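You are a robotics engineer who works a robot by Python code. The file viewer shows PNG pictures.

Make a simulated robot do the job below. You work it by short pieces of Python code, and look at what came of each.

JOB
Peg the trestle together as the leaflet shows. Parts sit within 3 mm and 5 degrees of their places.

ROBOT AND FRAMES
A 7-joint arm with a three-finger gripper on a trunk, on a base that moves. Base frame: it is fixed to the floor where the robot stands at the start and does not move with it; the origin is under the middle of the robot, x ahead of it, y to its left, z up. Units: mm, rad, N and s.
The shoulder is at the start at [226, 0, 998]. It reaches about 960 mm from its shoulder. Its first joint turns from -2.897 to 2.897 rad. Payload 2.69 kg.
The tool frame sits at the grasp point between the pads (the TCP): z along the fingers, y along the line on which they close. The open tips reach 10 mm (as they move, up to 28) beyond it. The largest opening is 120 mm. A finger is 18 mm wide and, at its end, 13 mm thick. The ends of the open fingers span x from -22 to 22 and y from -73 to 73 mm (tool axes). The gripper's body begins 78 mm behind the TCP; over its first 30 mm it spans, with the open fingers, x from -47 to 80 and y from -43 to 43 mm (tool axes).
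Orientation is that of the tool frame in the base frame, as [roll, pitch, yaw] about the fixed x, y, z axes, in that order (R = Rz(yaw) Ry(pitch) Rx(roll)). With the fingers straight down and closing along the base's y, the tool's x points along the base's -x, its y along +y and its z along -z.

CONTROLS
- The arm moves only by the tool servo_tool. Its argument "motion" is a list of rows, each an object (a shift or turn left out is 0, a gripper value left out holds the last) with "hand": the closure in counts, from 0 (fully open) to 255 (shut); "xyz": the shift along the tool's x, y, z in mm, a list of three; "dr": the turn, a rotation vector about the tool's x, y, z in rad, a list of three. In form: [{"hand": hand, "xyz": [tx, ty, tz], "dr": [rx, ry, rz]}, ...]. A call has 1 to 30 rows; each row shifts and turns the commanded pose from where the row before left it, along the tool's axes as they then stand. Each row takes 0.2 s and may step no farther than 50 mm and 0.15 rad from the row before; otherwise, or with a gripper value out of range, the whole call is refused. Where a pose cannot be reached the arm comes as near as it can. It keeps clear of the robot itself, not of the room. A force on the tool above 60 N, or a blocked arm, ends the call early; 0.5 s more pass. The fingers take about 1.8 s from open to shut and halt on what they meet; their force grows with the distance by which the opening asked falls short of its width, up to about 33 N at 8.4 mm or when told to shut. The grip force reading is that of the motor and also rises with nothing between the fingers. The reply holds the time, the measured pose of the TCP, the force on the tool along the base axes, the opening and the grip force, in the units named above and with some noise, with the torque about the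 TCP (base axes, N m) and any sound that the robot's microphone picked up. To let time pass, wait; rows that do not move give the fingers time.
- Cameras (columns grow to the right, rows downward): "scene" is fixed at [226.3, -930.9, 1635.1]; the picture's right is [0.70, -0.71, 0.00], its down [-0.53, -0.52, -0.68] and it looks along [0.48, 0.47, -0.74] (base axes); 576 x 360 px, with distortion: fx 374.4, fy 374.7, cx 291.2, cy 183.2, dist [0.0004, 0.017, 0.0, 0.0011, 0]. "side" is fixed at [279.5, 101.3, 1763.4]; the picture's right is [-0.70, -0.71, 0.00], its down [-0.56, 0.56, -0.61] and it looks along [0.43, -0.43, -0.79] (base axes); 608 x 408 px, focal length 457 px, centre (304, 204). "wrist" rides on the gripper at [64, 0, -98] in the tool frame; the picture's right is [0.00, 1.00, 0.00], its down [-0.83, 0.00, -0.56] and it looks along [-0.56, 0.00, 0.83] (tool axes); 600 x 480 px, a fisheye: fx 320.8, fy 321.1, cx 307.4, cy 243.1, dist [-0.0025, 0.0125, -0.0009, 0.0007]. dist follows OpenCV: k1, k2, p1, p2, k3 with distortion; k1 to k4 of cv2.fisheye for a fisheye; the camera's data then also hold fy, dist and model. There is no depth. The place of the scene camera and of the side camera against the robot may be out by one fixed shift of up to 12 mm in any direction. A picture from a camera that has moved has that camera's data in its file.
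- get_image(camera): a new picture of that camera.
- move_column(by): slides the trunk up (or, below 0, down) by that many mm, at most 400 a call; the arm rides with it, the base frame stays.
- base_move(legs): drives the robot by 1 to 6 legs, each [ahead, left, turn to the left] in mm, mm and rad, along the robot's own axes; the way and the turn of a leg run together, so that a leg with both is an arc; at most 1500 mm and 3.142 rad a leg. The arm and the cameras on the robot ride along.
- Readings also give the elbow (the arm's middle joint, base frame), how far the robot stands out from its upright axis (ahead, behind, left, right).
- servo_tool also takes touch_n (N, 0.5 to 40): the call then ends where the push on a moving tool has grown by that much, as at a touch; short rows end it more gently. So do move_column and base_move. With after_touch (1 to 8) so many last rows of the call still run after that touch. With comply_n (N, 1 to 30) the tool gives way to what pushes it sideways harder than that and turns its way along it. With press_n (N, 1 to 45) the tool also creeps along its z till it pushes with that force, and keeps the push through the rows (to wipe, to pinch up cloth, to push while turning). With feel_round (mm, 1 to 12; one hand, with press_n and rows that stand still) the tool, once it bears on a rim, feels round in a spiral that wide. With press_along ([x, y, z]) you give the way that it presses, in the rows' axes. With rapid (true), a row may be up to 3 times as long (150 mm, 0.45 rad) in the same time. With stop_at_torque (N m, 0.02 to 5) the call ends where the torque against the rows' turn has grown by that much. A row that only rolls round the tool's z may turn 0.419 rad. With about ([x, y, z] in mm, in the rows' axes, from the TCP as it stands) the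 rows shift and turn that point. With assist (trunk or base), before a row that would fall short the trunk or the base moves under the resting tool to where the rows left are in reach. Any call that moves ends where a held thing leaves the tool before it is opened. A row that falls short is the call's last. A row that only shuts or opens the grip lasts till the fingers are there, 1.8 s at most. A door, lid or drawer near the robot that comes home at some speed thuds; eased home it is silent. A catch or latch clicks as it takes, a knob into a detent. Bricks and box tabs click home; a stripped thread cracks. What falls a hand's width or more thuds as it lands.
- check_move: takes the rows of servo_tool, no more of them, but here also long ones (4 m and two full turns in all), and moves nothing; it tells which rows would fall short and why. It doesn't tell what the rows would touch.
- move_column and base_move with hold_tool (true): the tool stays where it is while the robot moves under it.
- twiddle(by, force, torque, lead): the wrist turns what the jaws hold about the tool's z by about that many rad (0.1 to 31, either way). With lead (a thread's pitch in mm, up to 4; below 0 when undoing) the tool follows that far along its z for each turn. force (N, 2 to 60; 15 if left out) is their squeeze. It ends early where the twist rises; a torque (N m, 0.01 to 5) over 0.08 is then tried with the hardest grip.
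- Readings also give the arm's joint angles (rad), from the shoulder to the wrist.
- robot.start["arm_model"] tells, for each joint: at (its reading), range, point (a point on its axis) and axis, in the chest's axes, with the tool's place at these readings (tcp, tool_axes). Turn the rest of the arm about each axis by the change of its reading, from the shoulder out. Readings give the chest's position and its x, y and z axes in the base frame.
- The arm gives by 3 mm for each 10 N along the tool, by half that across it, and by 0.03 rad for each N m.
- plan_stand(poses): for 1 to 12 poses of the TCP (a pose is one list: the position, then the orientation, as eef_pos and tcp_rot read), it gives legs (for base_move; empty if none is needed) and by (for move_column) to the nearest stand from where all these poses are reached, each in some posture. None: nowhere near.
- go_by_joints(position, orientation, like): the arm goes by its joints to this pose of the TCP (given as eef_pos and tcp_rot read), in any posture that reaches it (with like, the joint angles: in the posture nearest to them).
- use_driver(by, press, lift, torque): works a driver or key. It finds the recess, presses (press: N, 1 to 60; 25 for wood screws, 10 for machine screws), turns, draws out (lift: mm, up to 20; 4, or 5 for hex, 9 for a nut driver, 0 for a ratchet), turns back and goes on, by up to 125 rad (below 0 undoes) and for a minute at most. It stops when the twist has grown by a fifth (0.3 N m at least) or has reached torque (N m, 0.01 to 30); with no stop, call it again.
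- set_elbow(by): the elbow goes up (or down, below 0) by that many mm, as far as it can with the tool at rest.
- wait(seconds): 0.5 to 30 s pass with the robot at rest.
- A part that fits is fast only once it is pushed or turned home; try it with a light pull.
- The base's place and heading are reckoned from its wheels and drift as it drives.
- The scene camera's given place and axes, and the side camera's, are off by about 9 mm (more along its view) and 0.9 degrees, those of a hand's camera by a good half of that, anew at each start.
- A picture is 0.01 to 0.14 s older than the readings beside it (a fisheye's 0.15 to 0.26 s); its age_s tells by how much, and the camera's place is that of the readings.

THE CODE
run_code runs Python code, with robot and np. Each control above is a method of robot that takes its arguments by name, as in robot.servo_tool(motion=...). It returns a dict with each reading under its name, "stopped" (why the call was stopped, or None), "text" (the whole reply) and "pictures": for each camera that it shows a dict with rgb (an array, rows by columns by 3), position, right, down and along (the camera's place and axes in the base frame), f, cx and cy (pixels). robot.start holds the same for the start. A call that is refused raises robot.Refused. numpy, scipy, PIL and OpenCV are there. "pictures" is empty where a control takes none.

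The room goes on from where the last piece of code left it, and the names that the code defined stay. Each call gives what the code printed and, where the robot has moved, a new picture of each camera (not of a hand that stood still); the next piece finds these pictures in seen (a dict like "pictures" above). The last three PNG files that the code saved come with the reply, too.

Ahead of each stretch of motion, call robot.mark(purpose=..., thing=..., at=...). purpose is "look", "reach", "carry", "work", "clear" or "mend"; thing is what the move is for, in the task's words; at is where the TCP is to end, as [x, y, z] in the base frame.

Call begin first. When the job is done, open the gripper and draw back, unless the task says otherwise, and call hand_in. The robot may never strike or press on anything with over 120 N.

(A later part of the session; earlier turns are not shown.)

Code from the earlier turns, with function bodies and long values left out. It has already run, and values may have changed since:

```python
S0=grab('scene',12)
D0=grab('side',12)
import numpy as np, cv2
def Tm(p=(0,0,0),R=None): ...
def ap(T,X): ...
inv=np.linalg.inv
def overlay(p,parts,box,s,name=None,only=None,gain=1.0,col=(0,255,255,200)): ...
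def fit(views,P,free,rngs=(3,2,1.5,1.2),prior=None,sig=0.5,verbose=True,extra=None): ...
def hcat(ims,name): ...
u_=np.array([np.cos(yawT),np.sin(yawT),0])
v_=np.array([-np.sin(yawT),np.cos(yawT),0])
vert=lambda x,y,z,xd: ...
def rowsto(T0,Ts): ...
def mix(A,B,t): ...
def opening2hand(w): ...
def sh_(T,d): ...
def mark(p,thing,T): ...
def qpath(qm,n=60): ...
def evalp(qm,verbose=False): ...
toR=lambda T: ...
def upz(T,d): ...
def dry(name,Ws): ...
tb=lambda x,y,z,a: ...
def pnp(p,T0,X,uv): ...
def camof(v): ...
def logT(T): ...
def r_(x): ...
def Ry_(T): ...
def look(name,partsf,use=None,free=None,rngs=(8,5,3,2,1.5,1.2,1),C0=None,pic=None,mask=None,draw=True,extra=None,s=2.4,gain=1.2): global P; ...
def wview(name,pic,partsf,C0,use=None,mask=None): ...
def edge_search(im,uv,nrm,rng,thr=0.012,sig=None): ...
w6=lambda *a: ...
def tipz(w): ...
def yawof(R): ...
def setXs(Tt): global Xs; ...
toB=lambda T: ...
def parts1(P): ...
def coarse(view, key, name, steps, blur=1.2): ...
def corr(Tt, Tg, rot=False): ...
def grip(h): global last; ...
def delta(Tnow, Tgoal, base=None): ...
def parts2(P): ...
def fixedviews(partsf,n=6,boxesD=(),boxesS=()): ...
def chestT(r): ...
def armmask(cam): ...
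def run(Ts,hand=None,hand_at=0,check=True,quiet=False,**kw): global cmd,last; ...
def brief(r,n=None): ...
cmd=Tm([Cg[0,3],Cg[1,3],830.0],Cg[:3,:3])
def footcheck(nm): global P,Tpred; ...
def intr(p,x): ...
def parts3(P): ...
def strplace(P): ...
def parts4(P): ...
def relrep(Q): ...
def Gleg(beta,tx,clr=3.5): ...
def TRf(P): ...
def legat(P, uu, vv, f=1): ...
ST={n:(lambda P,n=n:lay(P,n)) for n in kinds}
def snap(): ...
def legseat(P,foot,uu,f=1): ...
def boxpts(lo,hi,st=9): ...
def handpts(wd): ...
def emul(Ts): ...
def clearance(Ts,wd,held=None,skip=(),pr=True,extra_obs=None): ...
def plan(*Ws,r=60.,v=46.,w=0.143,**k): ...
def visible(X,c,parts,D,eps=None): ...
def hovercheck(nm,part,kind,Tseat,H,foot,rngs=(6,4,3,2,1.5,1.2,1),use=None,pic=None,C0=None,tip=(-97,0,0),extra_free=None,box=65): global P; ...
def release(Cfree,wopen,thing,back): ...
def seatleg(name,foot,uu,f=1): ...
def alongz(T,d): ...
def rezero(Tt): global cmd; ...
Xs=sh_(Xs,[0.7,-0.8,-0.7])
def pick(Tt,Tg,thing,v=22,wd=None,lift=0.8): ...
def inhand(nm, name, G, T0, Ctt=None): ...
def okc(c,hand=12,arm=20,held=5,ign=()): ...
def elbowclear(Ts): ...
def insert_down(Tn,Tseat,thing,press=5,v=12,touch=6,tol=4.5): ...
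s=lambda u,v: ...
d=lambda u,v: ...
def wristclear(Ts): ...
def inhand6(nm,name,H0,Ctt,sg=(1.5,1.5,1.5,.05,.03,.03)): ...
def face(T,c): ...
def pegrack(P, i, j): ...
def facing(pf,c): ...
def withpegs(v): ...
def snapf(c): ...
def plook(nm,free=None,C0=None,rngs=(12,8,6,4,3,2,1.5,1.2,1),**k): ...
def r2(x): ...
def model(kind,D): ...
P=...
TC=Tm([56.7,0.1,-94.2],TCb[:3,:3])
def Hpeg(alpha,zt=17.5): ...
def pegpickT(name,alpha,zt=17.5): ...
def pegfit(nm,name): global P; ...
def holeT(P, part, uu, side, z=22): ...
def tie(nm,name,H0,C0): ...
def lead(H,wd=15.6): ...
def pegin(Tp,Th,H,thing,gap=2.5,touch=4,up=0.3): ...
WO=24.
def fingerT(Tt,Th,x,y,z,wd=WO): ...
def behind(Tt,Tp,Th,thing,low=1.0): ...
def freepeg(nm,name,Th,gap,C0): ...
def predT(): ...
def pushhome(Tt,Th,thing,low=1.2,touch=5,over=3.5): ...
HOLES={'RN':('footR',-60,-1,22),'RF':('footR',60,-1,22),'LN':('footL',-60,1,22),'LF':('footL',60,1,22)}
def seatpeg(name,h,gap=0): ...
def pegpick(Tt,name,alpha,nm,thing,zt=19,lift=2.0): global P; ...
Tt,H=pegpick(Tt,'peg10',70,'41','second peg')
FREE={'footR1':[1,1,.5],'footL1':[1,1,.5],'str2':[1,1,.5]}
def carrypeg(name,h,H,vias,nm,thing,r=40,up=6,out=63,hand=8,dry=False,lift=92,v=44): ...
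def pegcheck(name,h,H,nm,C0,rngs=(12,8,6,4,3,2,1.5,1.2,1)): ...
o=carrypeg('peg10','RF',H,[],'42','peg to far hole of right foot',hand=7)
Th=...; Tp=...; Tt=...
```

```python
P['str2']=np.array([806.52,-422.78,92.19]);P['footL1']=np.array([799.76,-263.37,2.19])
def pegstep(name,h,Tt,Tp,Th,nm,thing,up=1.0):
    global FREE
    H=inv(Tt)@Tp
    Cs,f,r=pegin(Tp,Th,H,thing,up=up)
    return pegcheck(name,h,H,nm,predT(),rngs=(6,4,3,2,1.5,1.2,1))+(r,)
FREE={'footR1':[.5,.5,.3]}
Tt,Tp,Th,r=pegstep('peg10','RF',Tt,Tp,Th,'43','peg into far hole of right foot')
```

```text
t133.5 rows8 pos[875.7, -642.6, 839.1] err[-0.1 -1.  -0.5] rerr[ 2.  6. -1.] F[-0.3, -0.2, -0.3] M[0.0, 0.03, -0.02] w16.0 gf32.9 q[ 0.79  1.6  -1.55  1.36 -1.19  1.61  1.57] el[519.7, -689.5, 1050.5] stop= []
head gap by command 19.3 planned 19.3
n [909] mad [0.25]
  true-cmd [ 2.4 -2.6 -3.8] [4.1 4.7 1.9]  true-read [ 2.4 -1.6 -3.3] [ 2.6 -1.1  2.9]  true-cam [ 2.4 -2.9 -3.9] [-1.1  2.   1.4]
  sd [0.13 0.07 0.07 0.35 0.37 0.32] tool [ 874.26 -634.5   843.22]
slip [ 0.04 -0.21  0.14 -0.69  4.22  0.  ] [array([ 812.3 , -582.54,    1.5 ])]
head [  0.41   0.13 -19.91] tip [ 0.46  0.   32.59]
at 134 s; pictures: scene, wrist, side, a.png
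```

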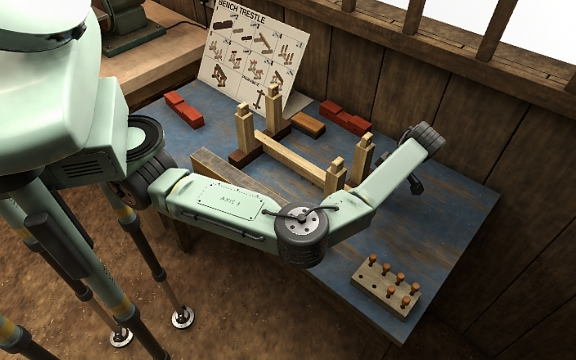

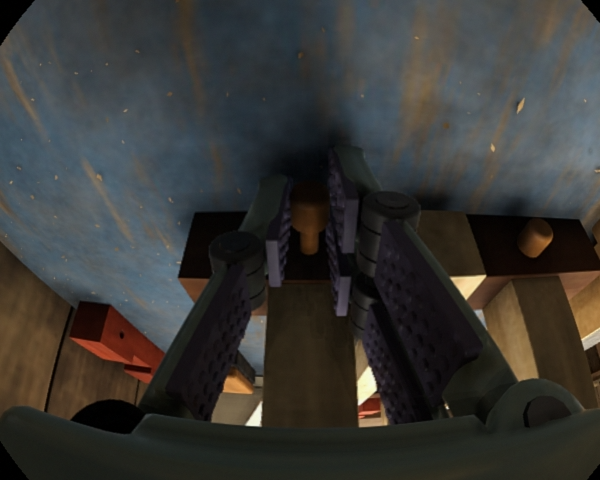

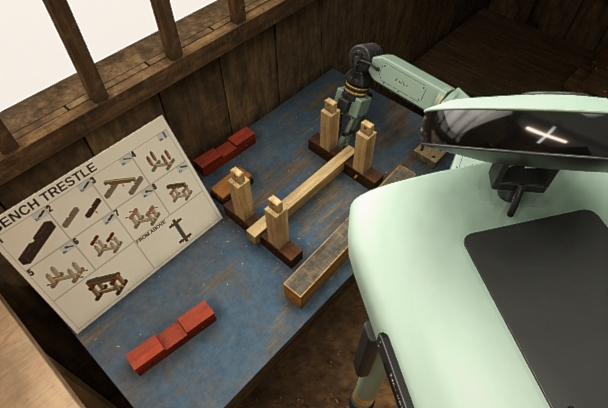

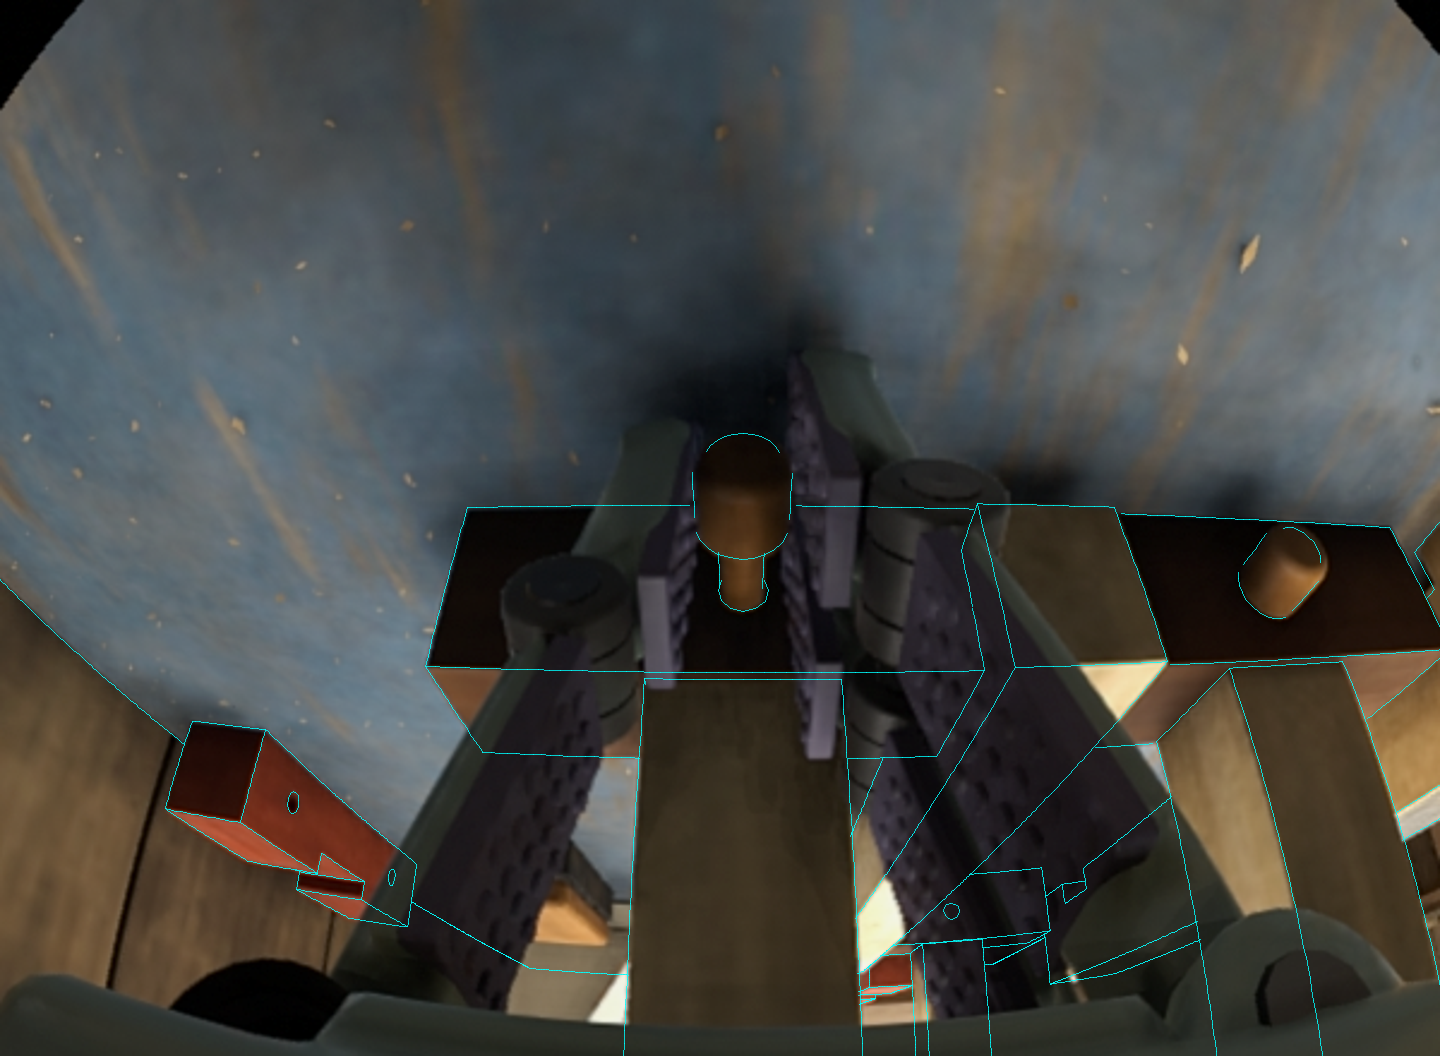

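```python
def pegfinish(name,h,Tt,Tp,Th,nm,thing,over=2.5):
    gap=-(inv(Th)@Tp)[2,3];behind(Tt,Tp,Th,'head of '+thing)
    key=seatpeg(name,h,gap);fr={key:[.5,.7,3,.02,.01,0]};fr.update(FREE)
    Tt=plook(nm+'a',C0=predT(),free=fr,rngs=(8,6,4,3,2,1.5,1.2,1),draw=False);Th=holeT(P,*HOLES[h])
    c=ap(inv(Th)@Tt,[-22,WO/2+6,tipz(WO)]);print('peg',P[key][:3],'corner',c)
    if abs(P[key][2]+gap)>4 or abs(c[0])>3.5 or abs(c[1]-1)>3.5:print('CHECK');return None
    Hm,f,r=pushhome(Tt,Th,thing+' home',over=over)
    P[key]=np.array([0,.3,0,0,0,0.]);fr=dict(FREE)
    Tt=plook(nm+'b',C0=predT(),free=fr,rngs=(6,4,3,2,1.5,1.2,1));Th=holeT(P,*HOLES[h])
    print('corner',ap(inv(Th)@Tt,[-22,WO/2+6,tipz(WO)]),[P[k] for k in FREE])
    return Tt,f,r
o=pegfinish('peg10','RF',Tt,Tp,Th,'44','peg in far hole of right foot')
if o:Tt,f,r=o
```

```text
t134.1 rowsNone pos[875.8, -642.5, 839.1] err[ 0.  -0.9 -0.5] rerr[ 2.  6. -1.] F[0.0, -0.6, 0.1] M[0.0, -0.01, 0.01] w24.2 gf0.1 q[ 0.79  1.6  -1.55  1.36 -1.19  1.61  1.57] el[519.7, -689.5, 1050.5] stop= ['mean force: [-0.3, -0.15, 0.0]']
t135.6 rows5 pos[893.8, -678.2, 839.0] err[-0.1 -0.8 -1.2] rerr[ 2.  8. -0.] F[-0.2, -0.2, -0.3] M[-0.01, 0.0, -0.05] w24.2 gf0.1 q[ 0.72  1.6  -1.56  1.16 -1.2   1.65  1.45] el[546.0, -675.7, 1050.9] stop= []
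n [786] mad [0.26]
  true-cmd [ 1.4 -1.1 -4. ] [5.3 6.  0.8]  true-read [ 1.5 -0.3 -2.8] [ 3.8 -1.7  1.2]  true-cam [ 2.2 -0.5 -2.5] [ 3.2 -0.4 -0.8]
  sd [0.22 0.14 0.12 0.44 0.55 0.41] tool [ 891.95 -668.54  843.61]
peg [ -0.46   0.46 -19.71] corner [ -1.     1.19 -38.44]
t137.6 rows8 pos[895.3, -655.0, 839.7] err[ 0.8 -3.1 -0.5] rerr[ 3.  5. -1.] F[-0.1, -4.5, 0.4] M[-0.09, -0.03, 0.04] w24.2 gf0.0 q[ 0.73  1.6  -1.56  1.24 -1.19  1.62  1.52] el[539.9, -678.9, 1048.3] stop= []
cmd beyond home 2.0 
n [739] mad [0.18]
  true-cmd [ 1.7 -3.3 -4.1] [2.8 3.7 1.7]  true-read [ 0.9 -0.3 -3.6] [ 0.3 -1.2  3.1]  true-cam [ 2.2 -0.9 -3.3] [ 1.8 -0.1  1.5]
  sd [0.19 0.1  0.1  0.47 0.54 0.43] tool [ 892.56 -645.28  843.55]
corner [ -1.12   1.36 -15.72] [array([ 813.29, -582.22,    2.22])]
at 138 s; pictures: scene, wrist, side, a.png
```

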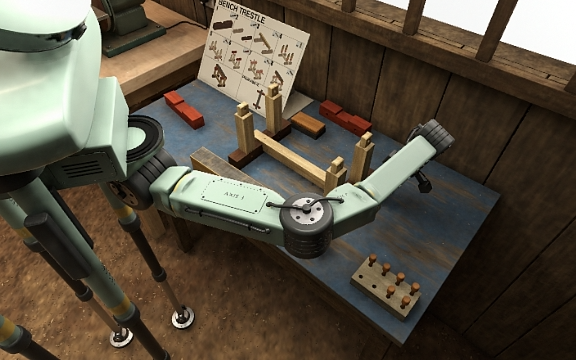

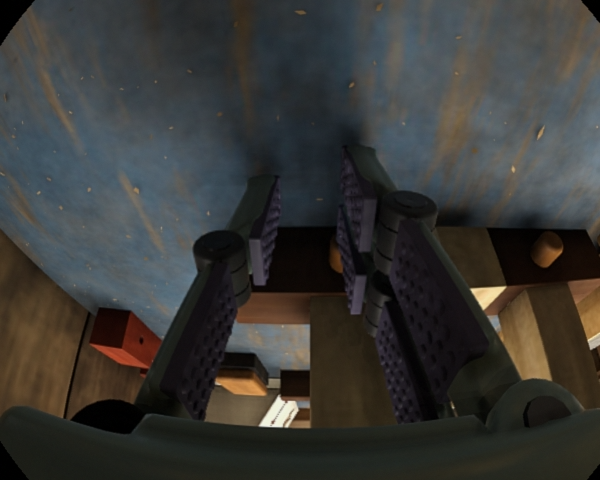

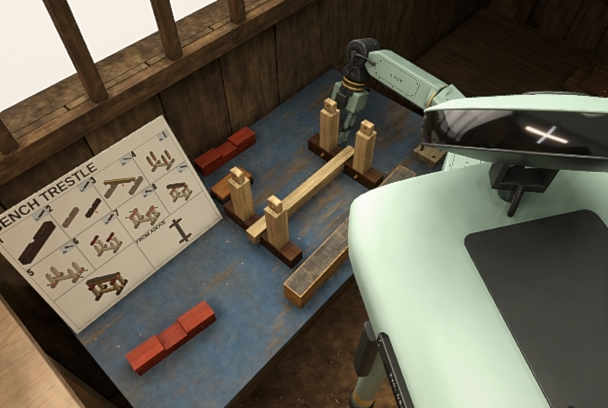

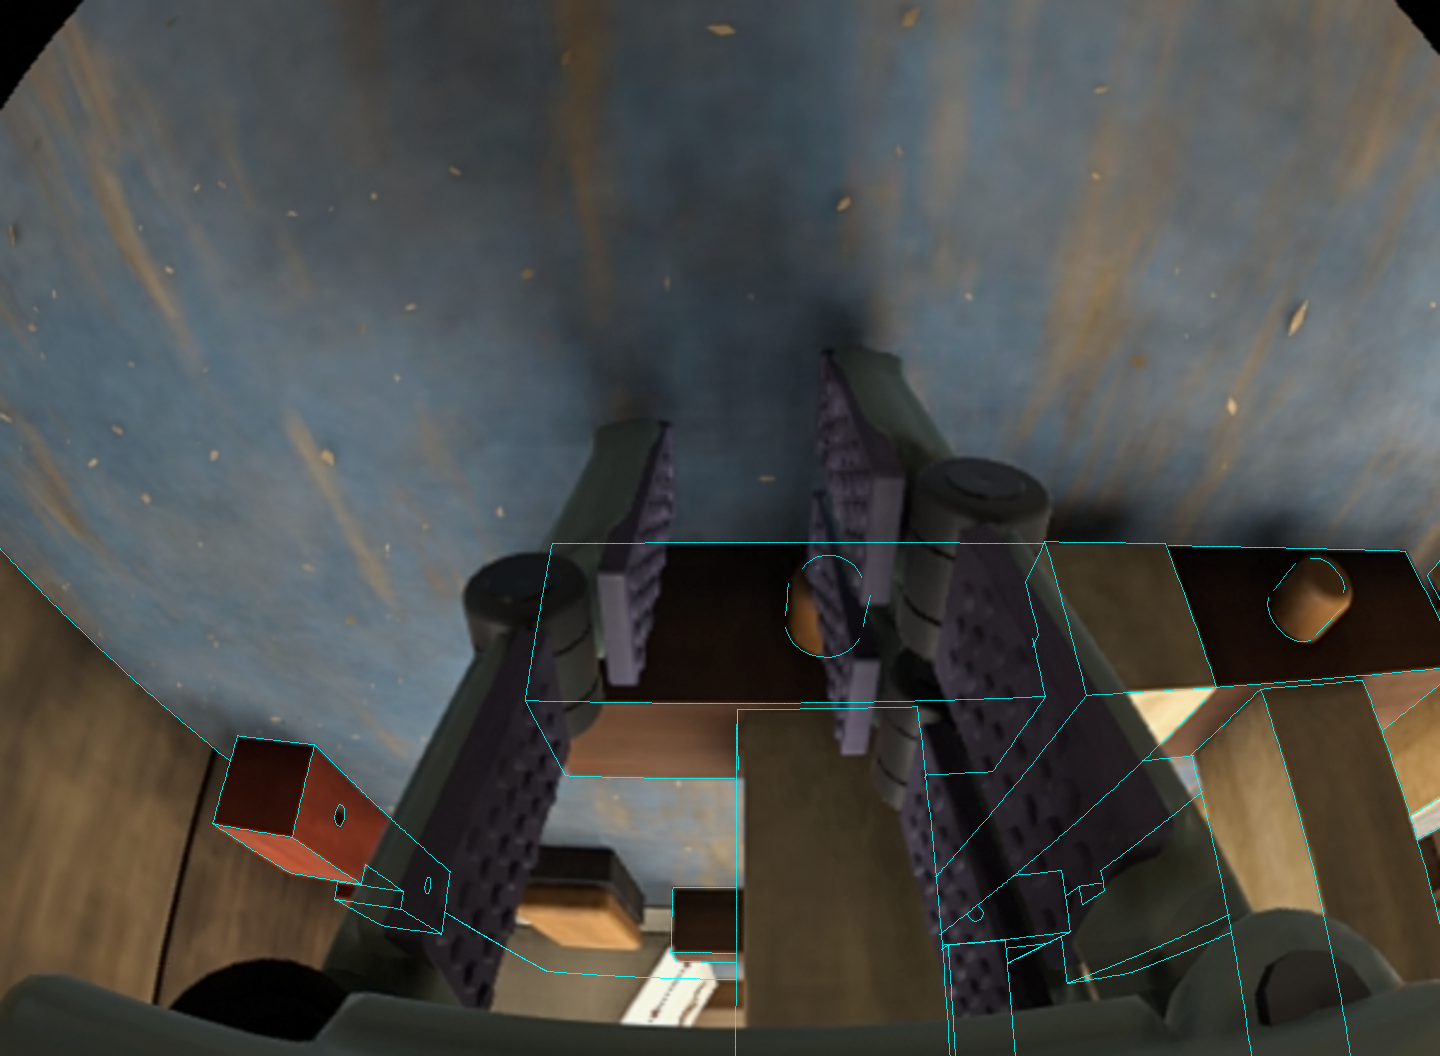

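```python
def refit(extra={},n=8,box=None,name='b.png'):
    global P
    pf=snap();fS,fD=fixedviews(pf,n=n);fS['parts']=facing(pf,S0['position']);fD['parts']=facing(pf,D0['position'])
    fr={'footR1':[2,2,1],'footL1':[2,2,1],'str2':[2,2,1]};fr.update(extra)
    P=fit([fS,fD],P,fr,rngs=(3,2,1.5,1,1),verbose=False);print({k:P[k].round(2) for k in fr})
    hcat([overlay(fS['cam'](P),fS['parts'](P),(200,50,400,250),3.6,gain=1.3),overlay(fD['cam'](P),fD['parts'](P),(195,60,415,280),3.27,gain=1.3)],name);refit.f=(fS,fD)
def topeg(name,alpha,vias,nm,thing,r=40,ign=(),hand=8,dry=False,v=44,hov=42):
    Tg=pegpickT(name,alpha,19);Wh=toB(upz(alongz(Tg,-hov),3));W2=toB(upz(alongz(Tg,-hov-13),35))
    Ts=plan(*[x(W2) if callable(x) else x for x in vias],W2,Wh,r=r,v=v)
    c=clearance(Ts,24,skip=('pegs',));print(elbowclear(Ts),wristclear(Ts))
    if not okc(c,hand=hand,ign=ign) or dry:return None
    mark('reach',thing,Wh);run(Ts)
    plook(nm,free=dict(FREE));return pegfit(nm,name)
Tt=topeg('peg20',70,[sh_(upz(cmd,12),-22*f),lambda W2:mix(sh_(upz(cmd,80),-40*f),W2,.25)],'45','third peg',ign=('hand-peg10',))
if Tt is not None:refit()
```

```text
rows 18 {'hand-peg10': (3.0, 0), 'hand-peg11': (11.6, 10), 'hand-table': (13.0, 0), 'hand-peg20': (14.5, 12), 'hand-footR': (18.0, 0), 'hand-peg01': (20.3, 10), 'hand-leg3': (23.0, 0)} lim [0.95 0.47 1.02 0.54 1.32 0.37 1.51] qend [ 1.91  0.95 -1.21  1.76 -1.18  1.21 -0.95]
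(145, 'beam', array([ 535., -676., 1062.])) {'wall': (203, 0), 'sill': (185, 0), 'leaflet': (475, 0), 'prop': (484, 0)}
t141.6 rows18 pos[588.0, -843.6, 882.7] err[ 0.7 -0.6 -0.9] rerr[ 5.  5. -5.] F[0.4, -1.6, 0.3] M[-0.02, 0.0, 0.0] w24.2 gf0.0 q[ 1.9   0.94 -1.2   1.76 -1.2   1.22 -0.94] el[194.2, -556.3, 837.0] stop= []
n [1269] mad [0.18]
  true-cmd [-0.4 -1.   0.8] [ 3.1  4.9 -3.1]  true-read [-1.1 -0.4  1.7] [-1.7  0.   2. ]  true-cam [ 0.5 -1.1  1.7] [ 3.2  0.3 -0.5]
  sd [0.09 0.08 0.1  0.4  0.42 0.28] tool [ 586.04 -838.44  891.85]
peg offset [-0.01 -0.27  0.01  0.08  4.21  0.  ]
{'footR1': array([ 811.84, -581.46,    2.08]), 'footL1': array([ 799.14, -262.56,    2.19]), 'str2': array([ 805.99, -422.16,   92.12])}
at 142 s; pictures: scene, wrist, side, a.png, b.png
```

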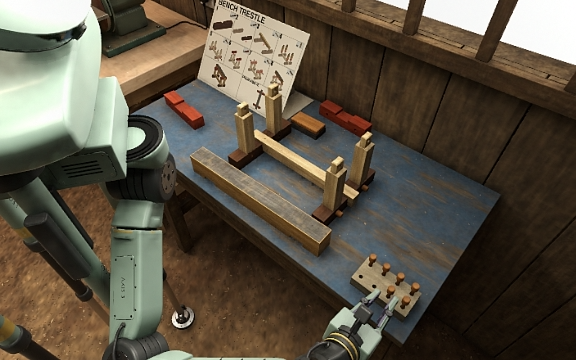

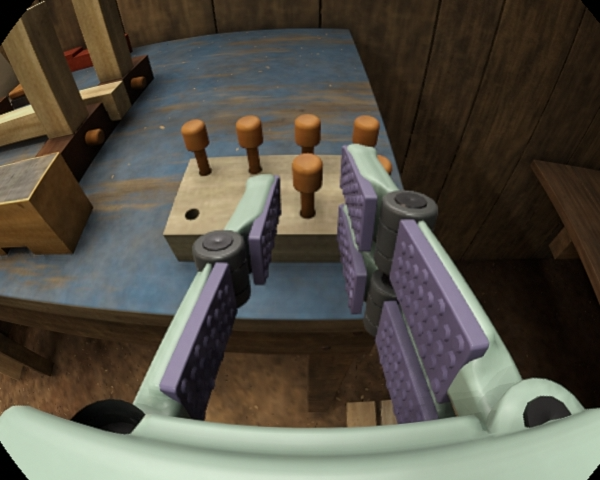

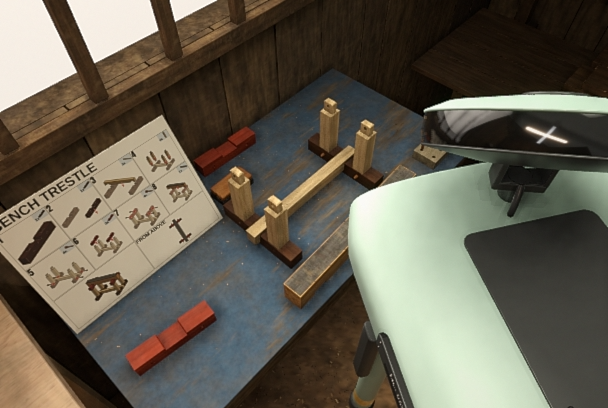

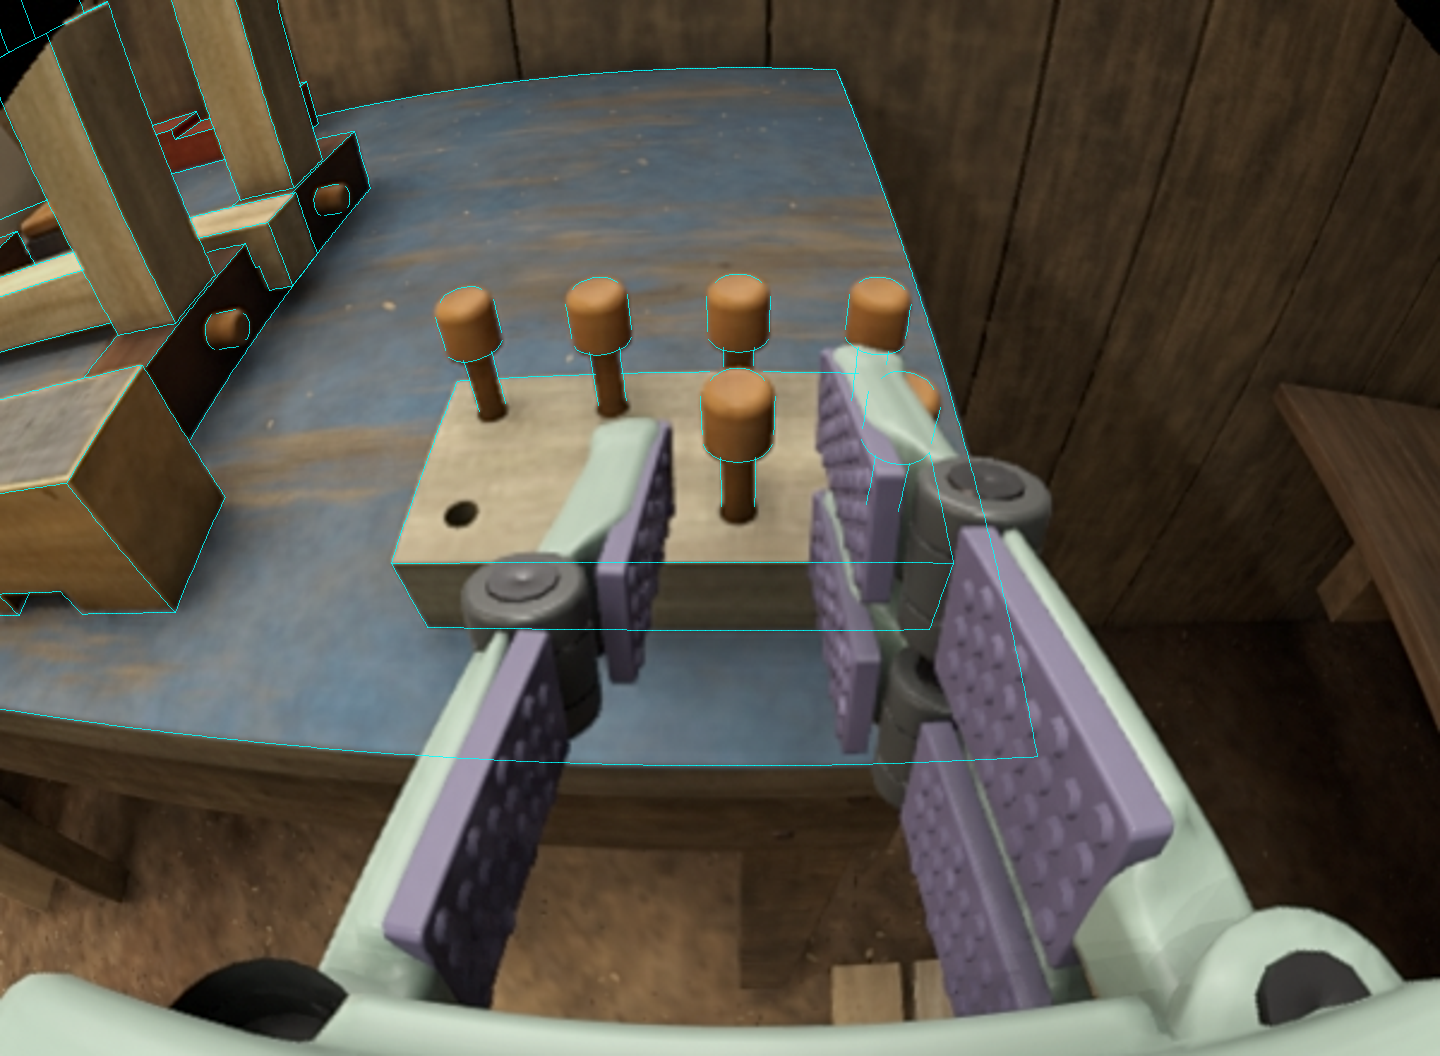

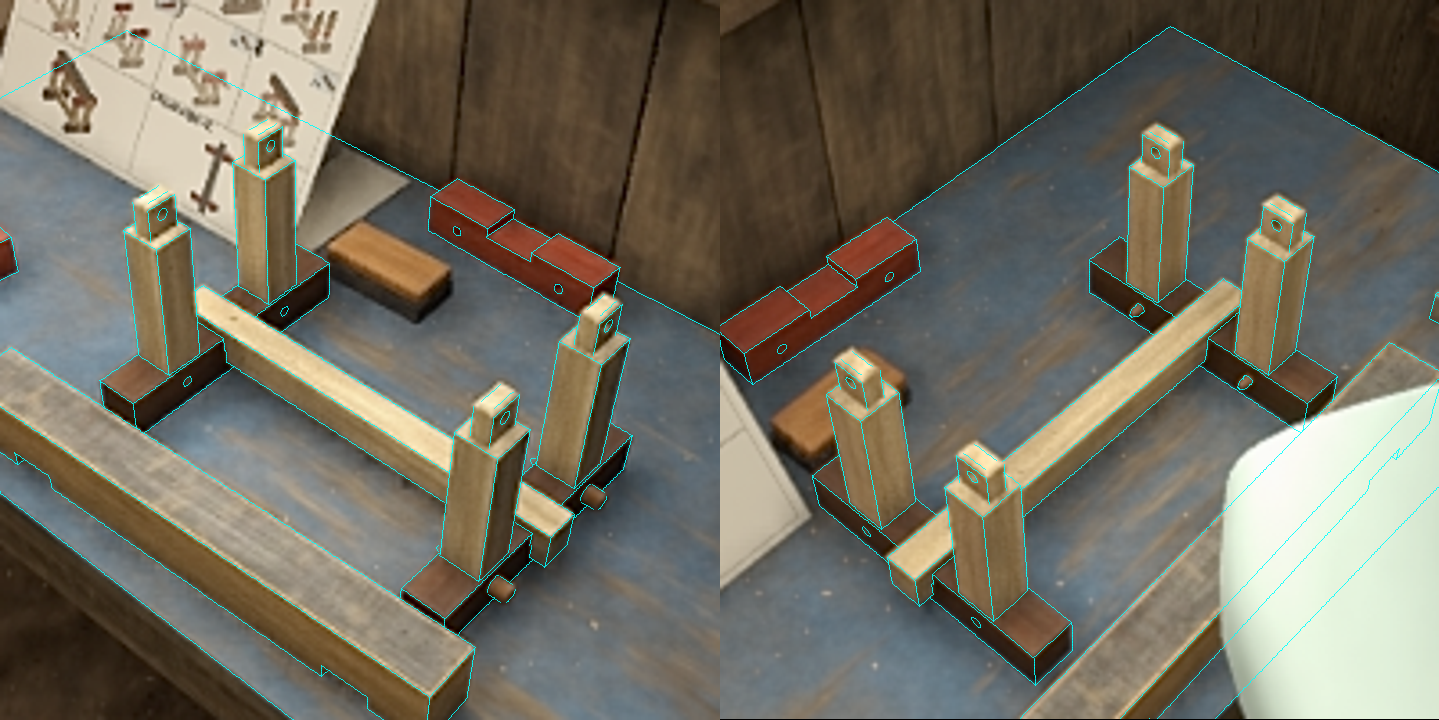

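```python
Tt,H=pegpick(Tt,'peg20',70,'46','third peg',lift=2.5)
viasL=[vert(660,-600,1000,u_),vert(690,-400,1060,u_+v_),vert(690,-180,1000,v_)]
if H is not None:carrypeg('peg20','LF',H,viasL,'47','',hand=7,dry=True,r=80)
```

```text
t143.7 rows5 pos[626.6, -841.5, 867.9] err[-0.1 -0.4 -0.2] rerr[ 6.  7. -3.] F[0.3, 0.3, 0.1] M[0.02, 0.01, -0.01] w24.2 gf0.1 q[ 1.85  0.93 -1.23  1.77 -1.25  1.15 -0.92] el[212.7, -568.8, 830.6] stop= []
t144.4 rowsNone pos[626.7, -841.5, 867.9] err[-0.  -0.4 -0.2] rerr[ 7.  7. -1.] F[-0.4, 0.6, -0.2] M[0.01, 0.01, -0.01] w15.9 gf32.6 q[ 1.85  0.93 -1.23  1.77 -1.25  1.15 -0.92] el[212.7, -568.8, 830.6] stop= ['mean force: [-0.14, -0.06, 0.01]']
n [1306] mad [0.23]
  true-cmd [ 0.9 -0.8 -3. ] [ 3.9  9.3 -3.1]  true-read [ 1.  -0.4 -2.8] [-2.6  2.3 -1.7]  true-cam [ 1.8 -1.3 -3. ] [ 2.3  3.3 -1.7]
  sd [0.06 0.06 0.07 0.36 0.34 0.2 ] tool [ 626.77 -835.77  872.53]
head centre [ 0.94  0.07 17.46] axis [-0.94  0.01  0.35] lead [17.9  7.5 17.1]
rows 28 {'held-rack': (-12.1, 0), 'held-leg1': (6.9, 21), 'hand-peg30': (8.1, 0), 'hand-leg1': (9.5, 18), 'hand-table': (11.2, 27), 'held-footL': (16.3, 27), 'hand-rack': (17.1, 0), 'held-table': (18.2, 0), 'held-leg2': (20.2, 27), 'held-peg30': (21.2, 0), 'hand-peg21': (21.9, 0), 'hand-peg11': (24.1, 0)} lim [1.02 0.23 0.83 0.29 1.43 0.24 2.1 ] qend [-0.22  1.82 -1.73  1.73 -1.43  1.72 -0.24]
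(123, 'leg4', array([ 704., -488., 1175.])) {'wall': (208, 27), 'sill': (190, 27), 'leaflet': (115, 27), 'prop': (149, 26)}
[[643.0, -835.0, 823.0], [643.0, -833.0, 853.0], [640.0, -818.0, 891.0], [634.0, -791.0, 906.0], [629.0, -765.0, 911.0], [623.0, -738.0, 916.0]]
at 144 s; pictures: scene, wrist, side, a.png
```

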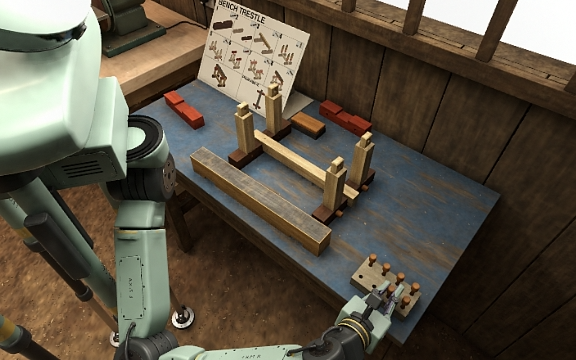

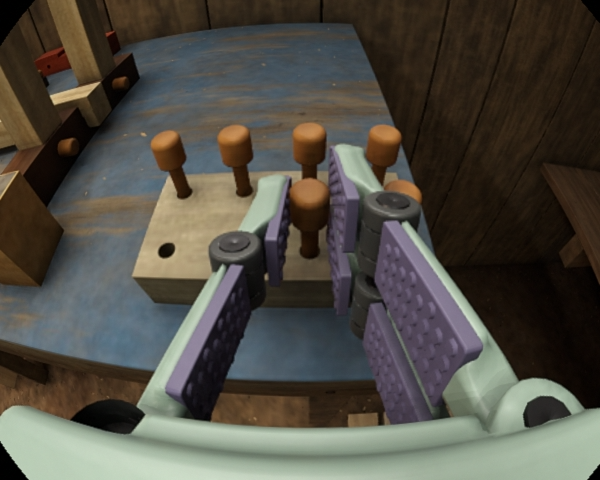

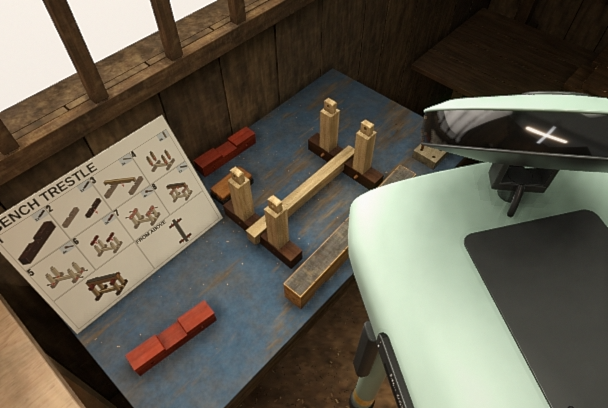

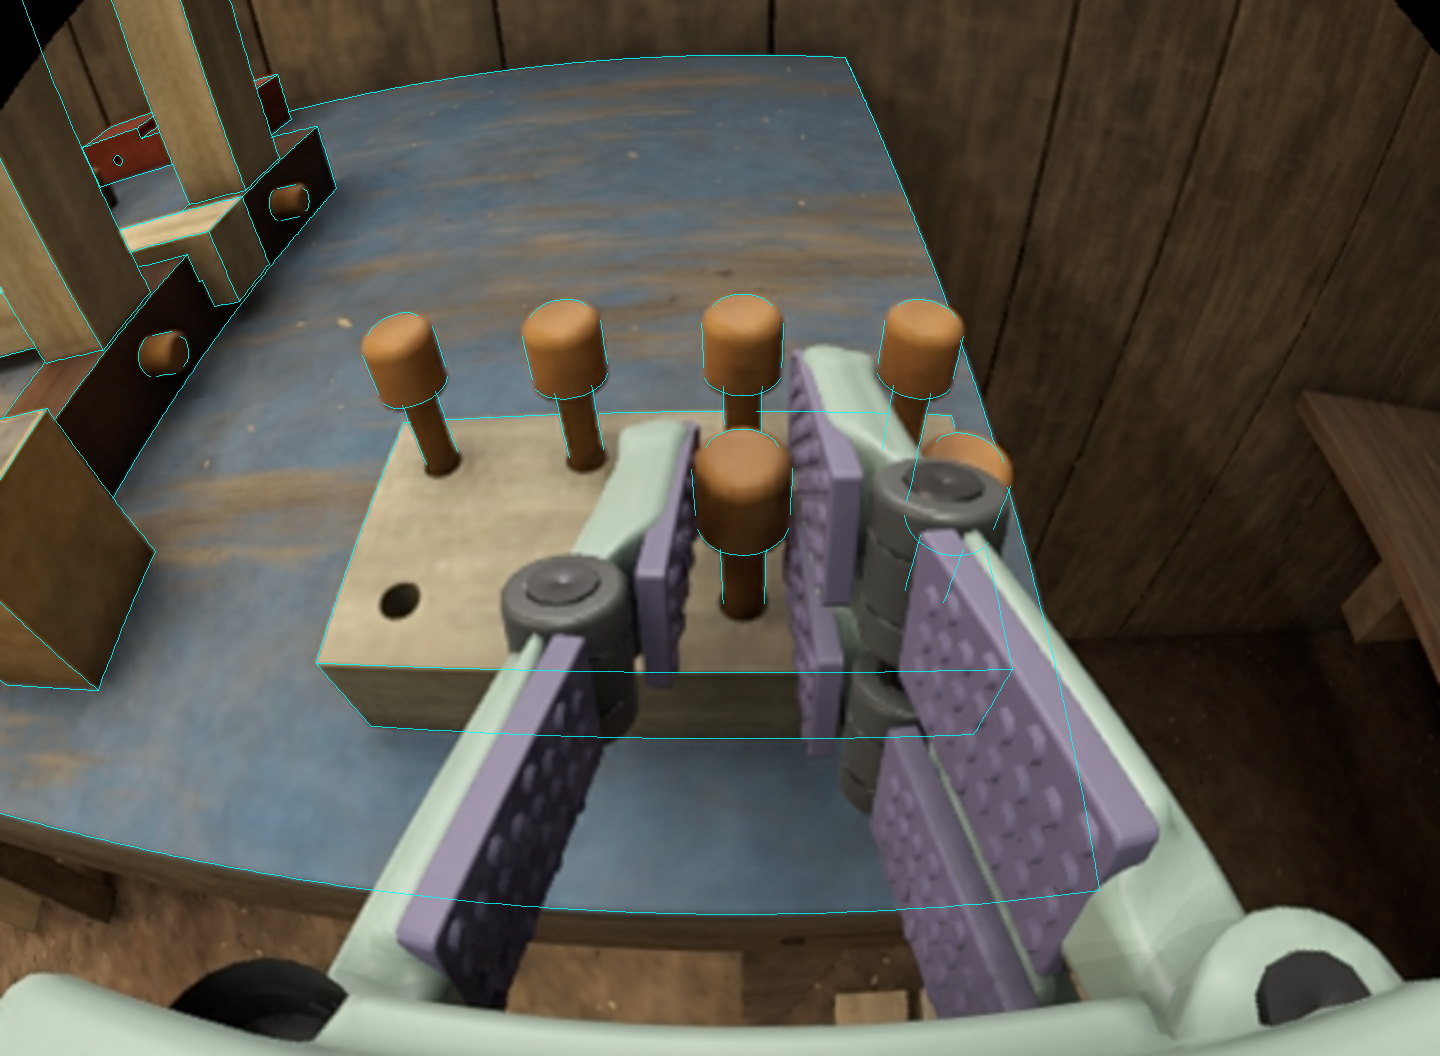

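```python
for vs in ([vert(660,-620,1010,u_),vert(705,-400,1085,u_+v_),vert(760,-150,1060,v_)],
           [vert(670,-620,1020,u_),vert(730,-400,1090,u_+v_),vert(790,-160,1070,v_)],
           [vert(680,-600,1060,u_),vert(780,-170,1085,v_)],
           ):
    carrypeg('peg20','LF',H,vs,'47','',hand=7,dry=True,r=80)
    Th=holeT(P,*HOLES['LF']);Wh=toB(upz(alongz(Th,-63),6)@inv(H));W2=toB(upz(alongz(Th,-80),55)@inv(H))
    Ts=plan(upz(cmd,92),*[toB(x) for x in vs],W2,Wh,r=80,v=44);print(robot.check_move(motion=rowsto(cmd,Ts[::-1][::2][::-1]))['text'])
```

```text
rows 28 {'held-rack': (-11.9, 0), 'hand-peg30': (8.1, 0), 'hand-table': (11.2, 27), 'held-footL': (16.3, 27), 'hand-rack': (17.2, 0), 'held-leg1': (18.3, 20), 'held-table': (18.4, 0), 'held-leg2': (20.2, 27), 'held-peg30': (21.2, 0), 'hand-peg21': (22.0, 0), 'hand-peg11': (24.2, 0)} lim [1.02 0.19 0.83 0.42 1.44 0.2  2.1 ] qend [-0.22  1.83 -1.74  1.73 -1.42  1.71 -0.24]
(127, 'leg4', array([ 742., -421., 1134.])) {'wall': (208, 26), 'sill': (190, 26), 'leaflet': (115, 27), 'prop': (149, 26)}
[[643.0, -835.0, 824.0], [643.0, -833.0, 854.0], [639.0, -819.0, 893.0], [634.0, -794.0, 908.0], [628.0, -769.0, 914.0], [623.0, -745.0, 921.0]]
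every row is in reach
rows 28 {'held-rack': (-12.0, 0), 'hand-peg30': (8.1, 0), 'hand-table': (11.2, 27), 'held-footL': (16.3, 27), 'hand-rack': (17.2, 0), 'held-table': (18.3, 0), 'held-leg2': (20.2, 27), 'held-peg30': (21.2, 0), 'hand-peg21': (22.0, 0), 'hand-peg11': (24.2, 0)} lim [1.02 0.18 0.82 0.48 1.44 0.18 2.1 ] qend [-0.22  1.84 -1.74  1.73 -1.42  1.71 -0.24]
(127, 'leg4', array([ 742., -421., 1135.])) {'wall': (208, 26), 'sill': (190, 26), 'leaflet': (115, 27), 'prop': (149, 26)}
[[643.0, -835.0, 823.0], [643.0, -833.0, 853.0], [640.0, -820.0, 893.0], [636.0, -795.0, 910.0], [632.0, -771.0, 917.0], [627.0, -746.0, 924.0]]
every row is in reach
rows 28 {'held-rack': (-11.9, 0), 'hand-peg30': (8.1, 0), 'hand-table': (11.2, 27), 'held-footL': (16.3, 27), 'hand-rack': (17.2, 0), 'held-table': (18.4, 0), 'held-leg2': (20.2, 27), 'held-peg30': (21.2, 0), 'hand-peg21': (22.0, 0), 'hand-peg11': (24.2, 0)} lim [1.02 0.18 0.82 0.47 1.44 0.18 2.1 ] qend [-0.22  1.84 -1.74  1.73 -1.42  1.71 -0.24]
(128, 'leg4', array([ 742., -421., 1135.])) {'wall': (208, 26), 'sill': (190, 26), 'leaflet': (115, 27), 'prop': (149, 26)}
[[643.0, -835.0, 824.0], [643.0, -833.0, 854.0], [641.0, -819.0, 894.0], [638.0, -793.0, 917.0], [635.0, -766.0, 928.0], [632.0, -739.0, 941.0]]
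every row is in reach
at 144 s; pictures: scene, wrist, side
```

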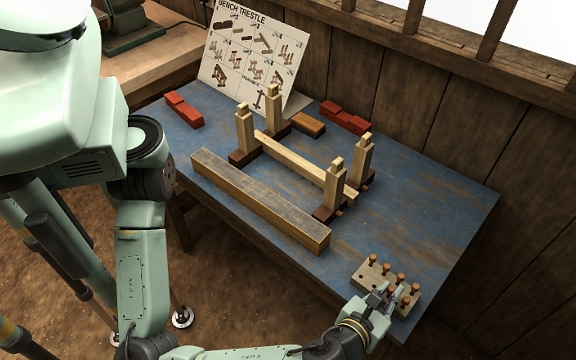

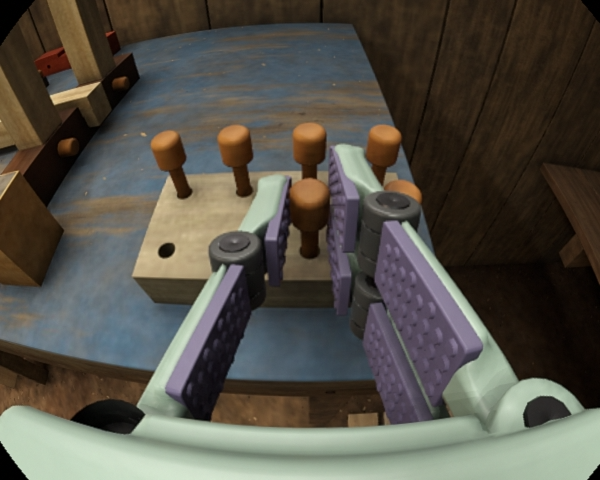

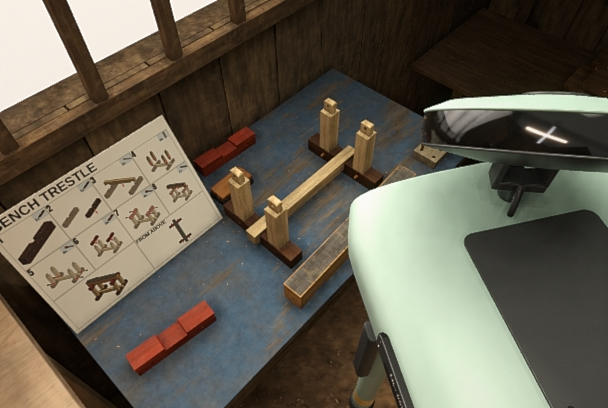

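```python
FREE={'footL1':[.7,.7,.4]}
viasL=[vert(670,-620,1020,u_),vert(730,-400,1090,u_+v_),vert(790,-160,1070,v_)]
o=carrypeg('peg20','LF',H,viasL,'47','peg to far hole of left foot',hand=7,r=80,lift=105)
if o:Tt,Tp,Th=o
```

```text
rows 29 {'held-rack': (-12.2, 0), 'hand-peg30': (8.1, 0), 'hand-table': (11.2, 28), 'held-footL': (16.3, 28), 'hand-rack': (16.9, 0), 'held-table': (18.0, 0), 'held-leg2': (20.2, 28), 'held-peg30': (21.2, 0), 'hand-peg21': (21.9, 0), 'hand-peg11': (24.1, 0), 'hand-peg31': (24.9, 0)} lim [1.02 0.18 0.82 0.47 1.44 0.18 2.1 ] qend [-0.22  1.84 -1.74  1.73 -1.42  1.71 -0.24]
(127, 'leg4', array([ 742., -421., 1135.])) {'wall': (208, 27), 'sill': (190, 27), 'leaflet': (115, 28), 'prop': (149, 27)}
[[643.0, -835.0, 823.0], [643.0, -835.0, 852.0], [642.0, -827.0, 892.0], [638.0, -804.0, 917.0], [633.0, -780.0, 924.0], [629.0, -757.0, 929.0]]
t150.6 rows29 pos[866.8, -175.7, 843.2] err[ 0.8 -1.6  1.3] rerr[ 3. -1. -0.] F[1.3, -0.6, -0.3] M[0.0, -0.03, 0.02] w15.9 gf32.7 q[-0.22  1.86 -1.76  1.73 -1.4   1.68 -0.25] el[748.3, -425.1, 1135.7] stop= []
n [958] mad [0.2]
  true-cmd [2.1 0.1 0.9] [ 1.  -0.2  2.6]  true-read [ 1.3  1.7 -0.4] [-1.6  0.8  2.9]  true-cam [ 2.7  1.3 -0.5] [-0.2 -2.6 -1.5]
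  sd [0.13 0.11 0.13 0.37 0.41 0.38] tool [ 857.46 -164.52  850.27]
slip [ 0.01  0.28 -0.26 -0.81 -0.3   0.  ] [array([ 799.77, -262.66,    2.19])]
head [ -1.51  -6.63 -63.42] tip [ -1.66  -6.53 -10.92]
at 151 s; pictures: scene, wrist, side, a.png
```

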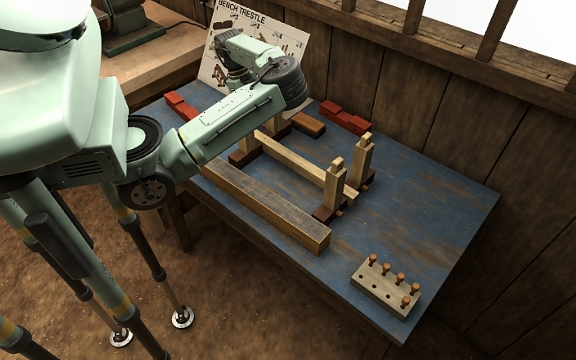

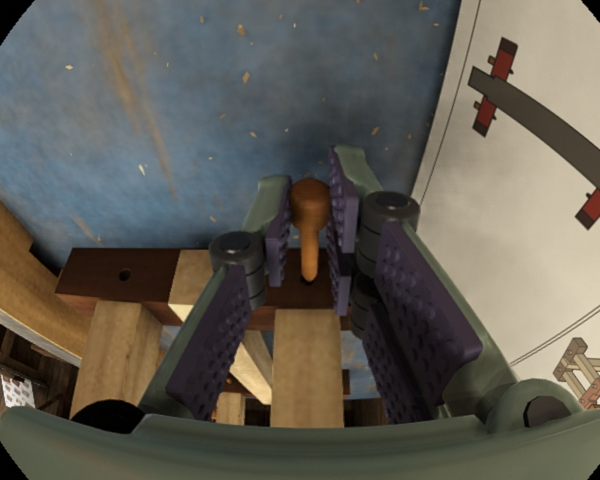

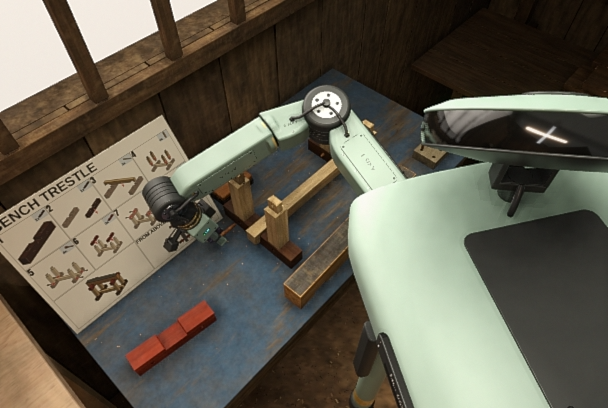

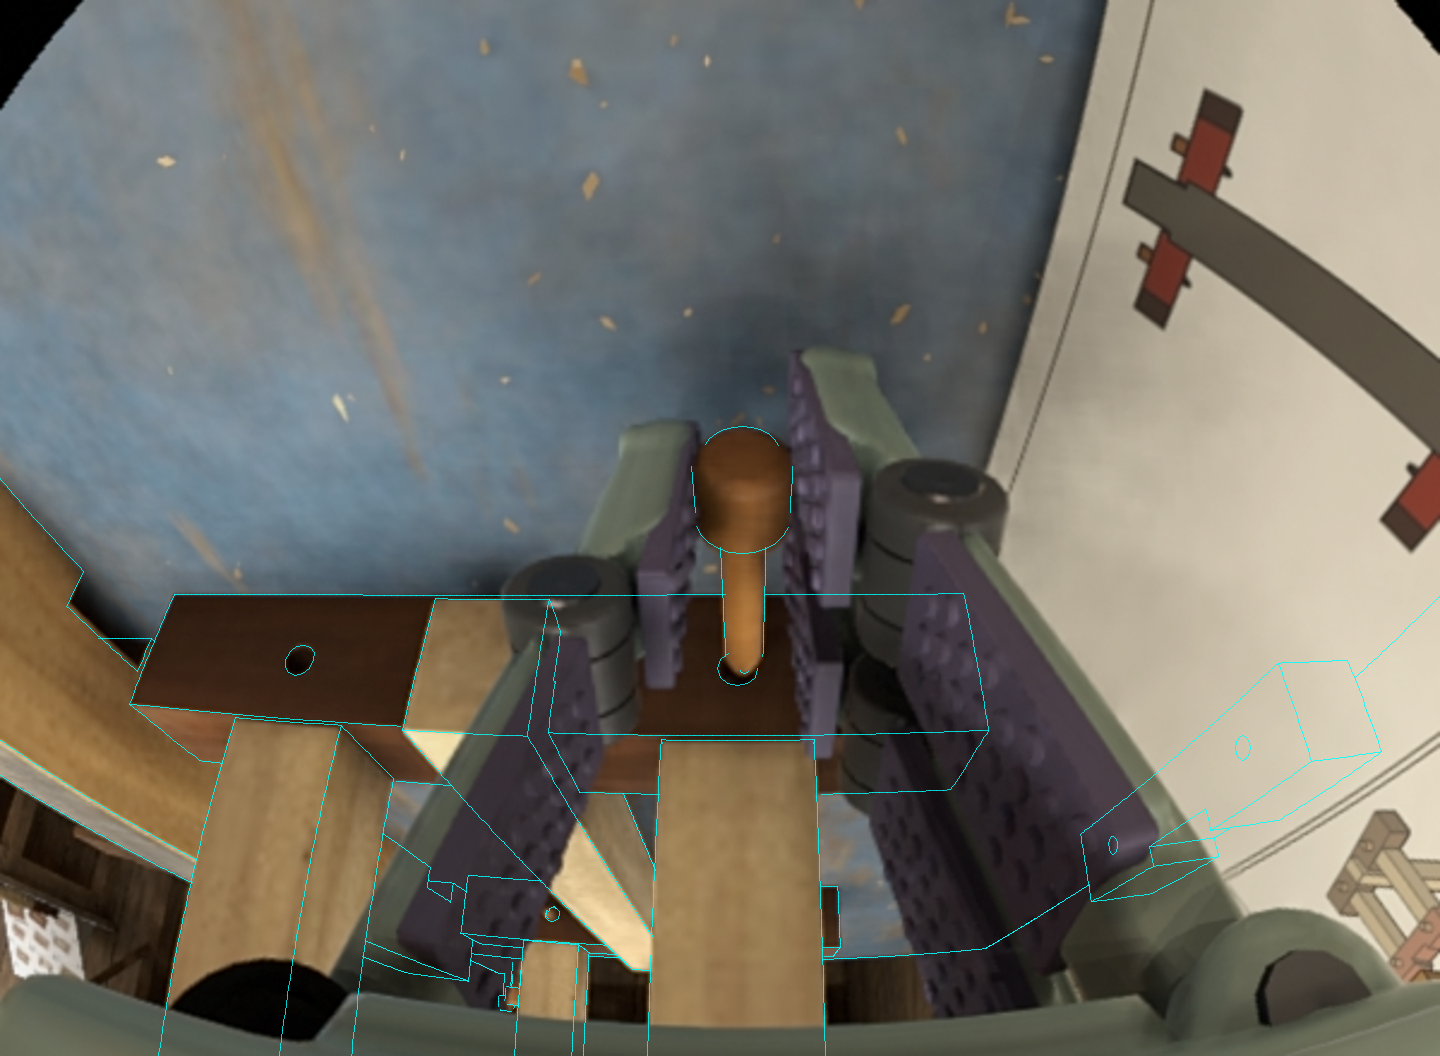

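```python
Tt,Tp,Th,r=pegstep('peg20','LF',Tt,Tp,Th,'48','peg into far hole of left foot',up=0.6)
```

```text
t152.4 rows8 pos[868.2, -192.6, 836.5] err[3.2 0.1 0.6] rerr[ 4. -1.  3.] F[0.1, -0.3, 0.1] M[-0.02, 0.0, 0.04] w15.9 gf32.2 q[-0.18  1.86 -1.77  1.76 -1.41  1.67 -0.26] el[743.0, -441.9, 1136.6] stop=stopped in row 5: the force on the tool changed by as much as was asked; the commanded pose now lies on the ro []
head gap by command 44.9 planned 20.7
n [890] mad [0.24]
  true-cmd [ 2.2  1.3 -0.9] [ 2.6 -0.   4.7]  true-read [-1.   1.2 -1.6] [-1.9  1.1  2.1]  true-cam [ 0.7 -1.5 -3.3] [-0.9 -2.5 -2.6]
  sd [0.12 0.1  0.12 0.39 0.4  0.38] tool [ 856.82 -181.87  842.35]
slip [-0.05 -0.01  0.05 -0.77  0.33  0.  ] [array([ 799.72, -262.63,    2.11])]
head [ -0.19   1.28 -46.13] tip [-0.36  1.4   6.37]
at 152 s; pictures: scene, wrist, side, a.png
```

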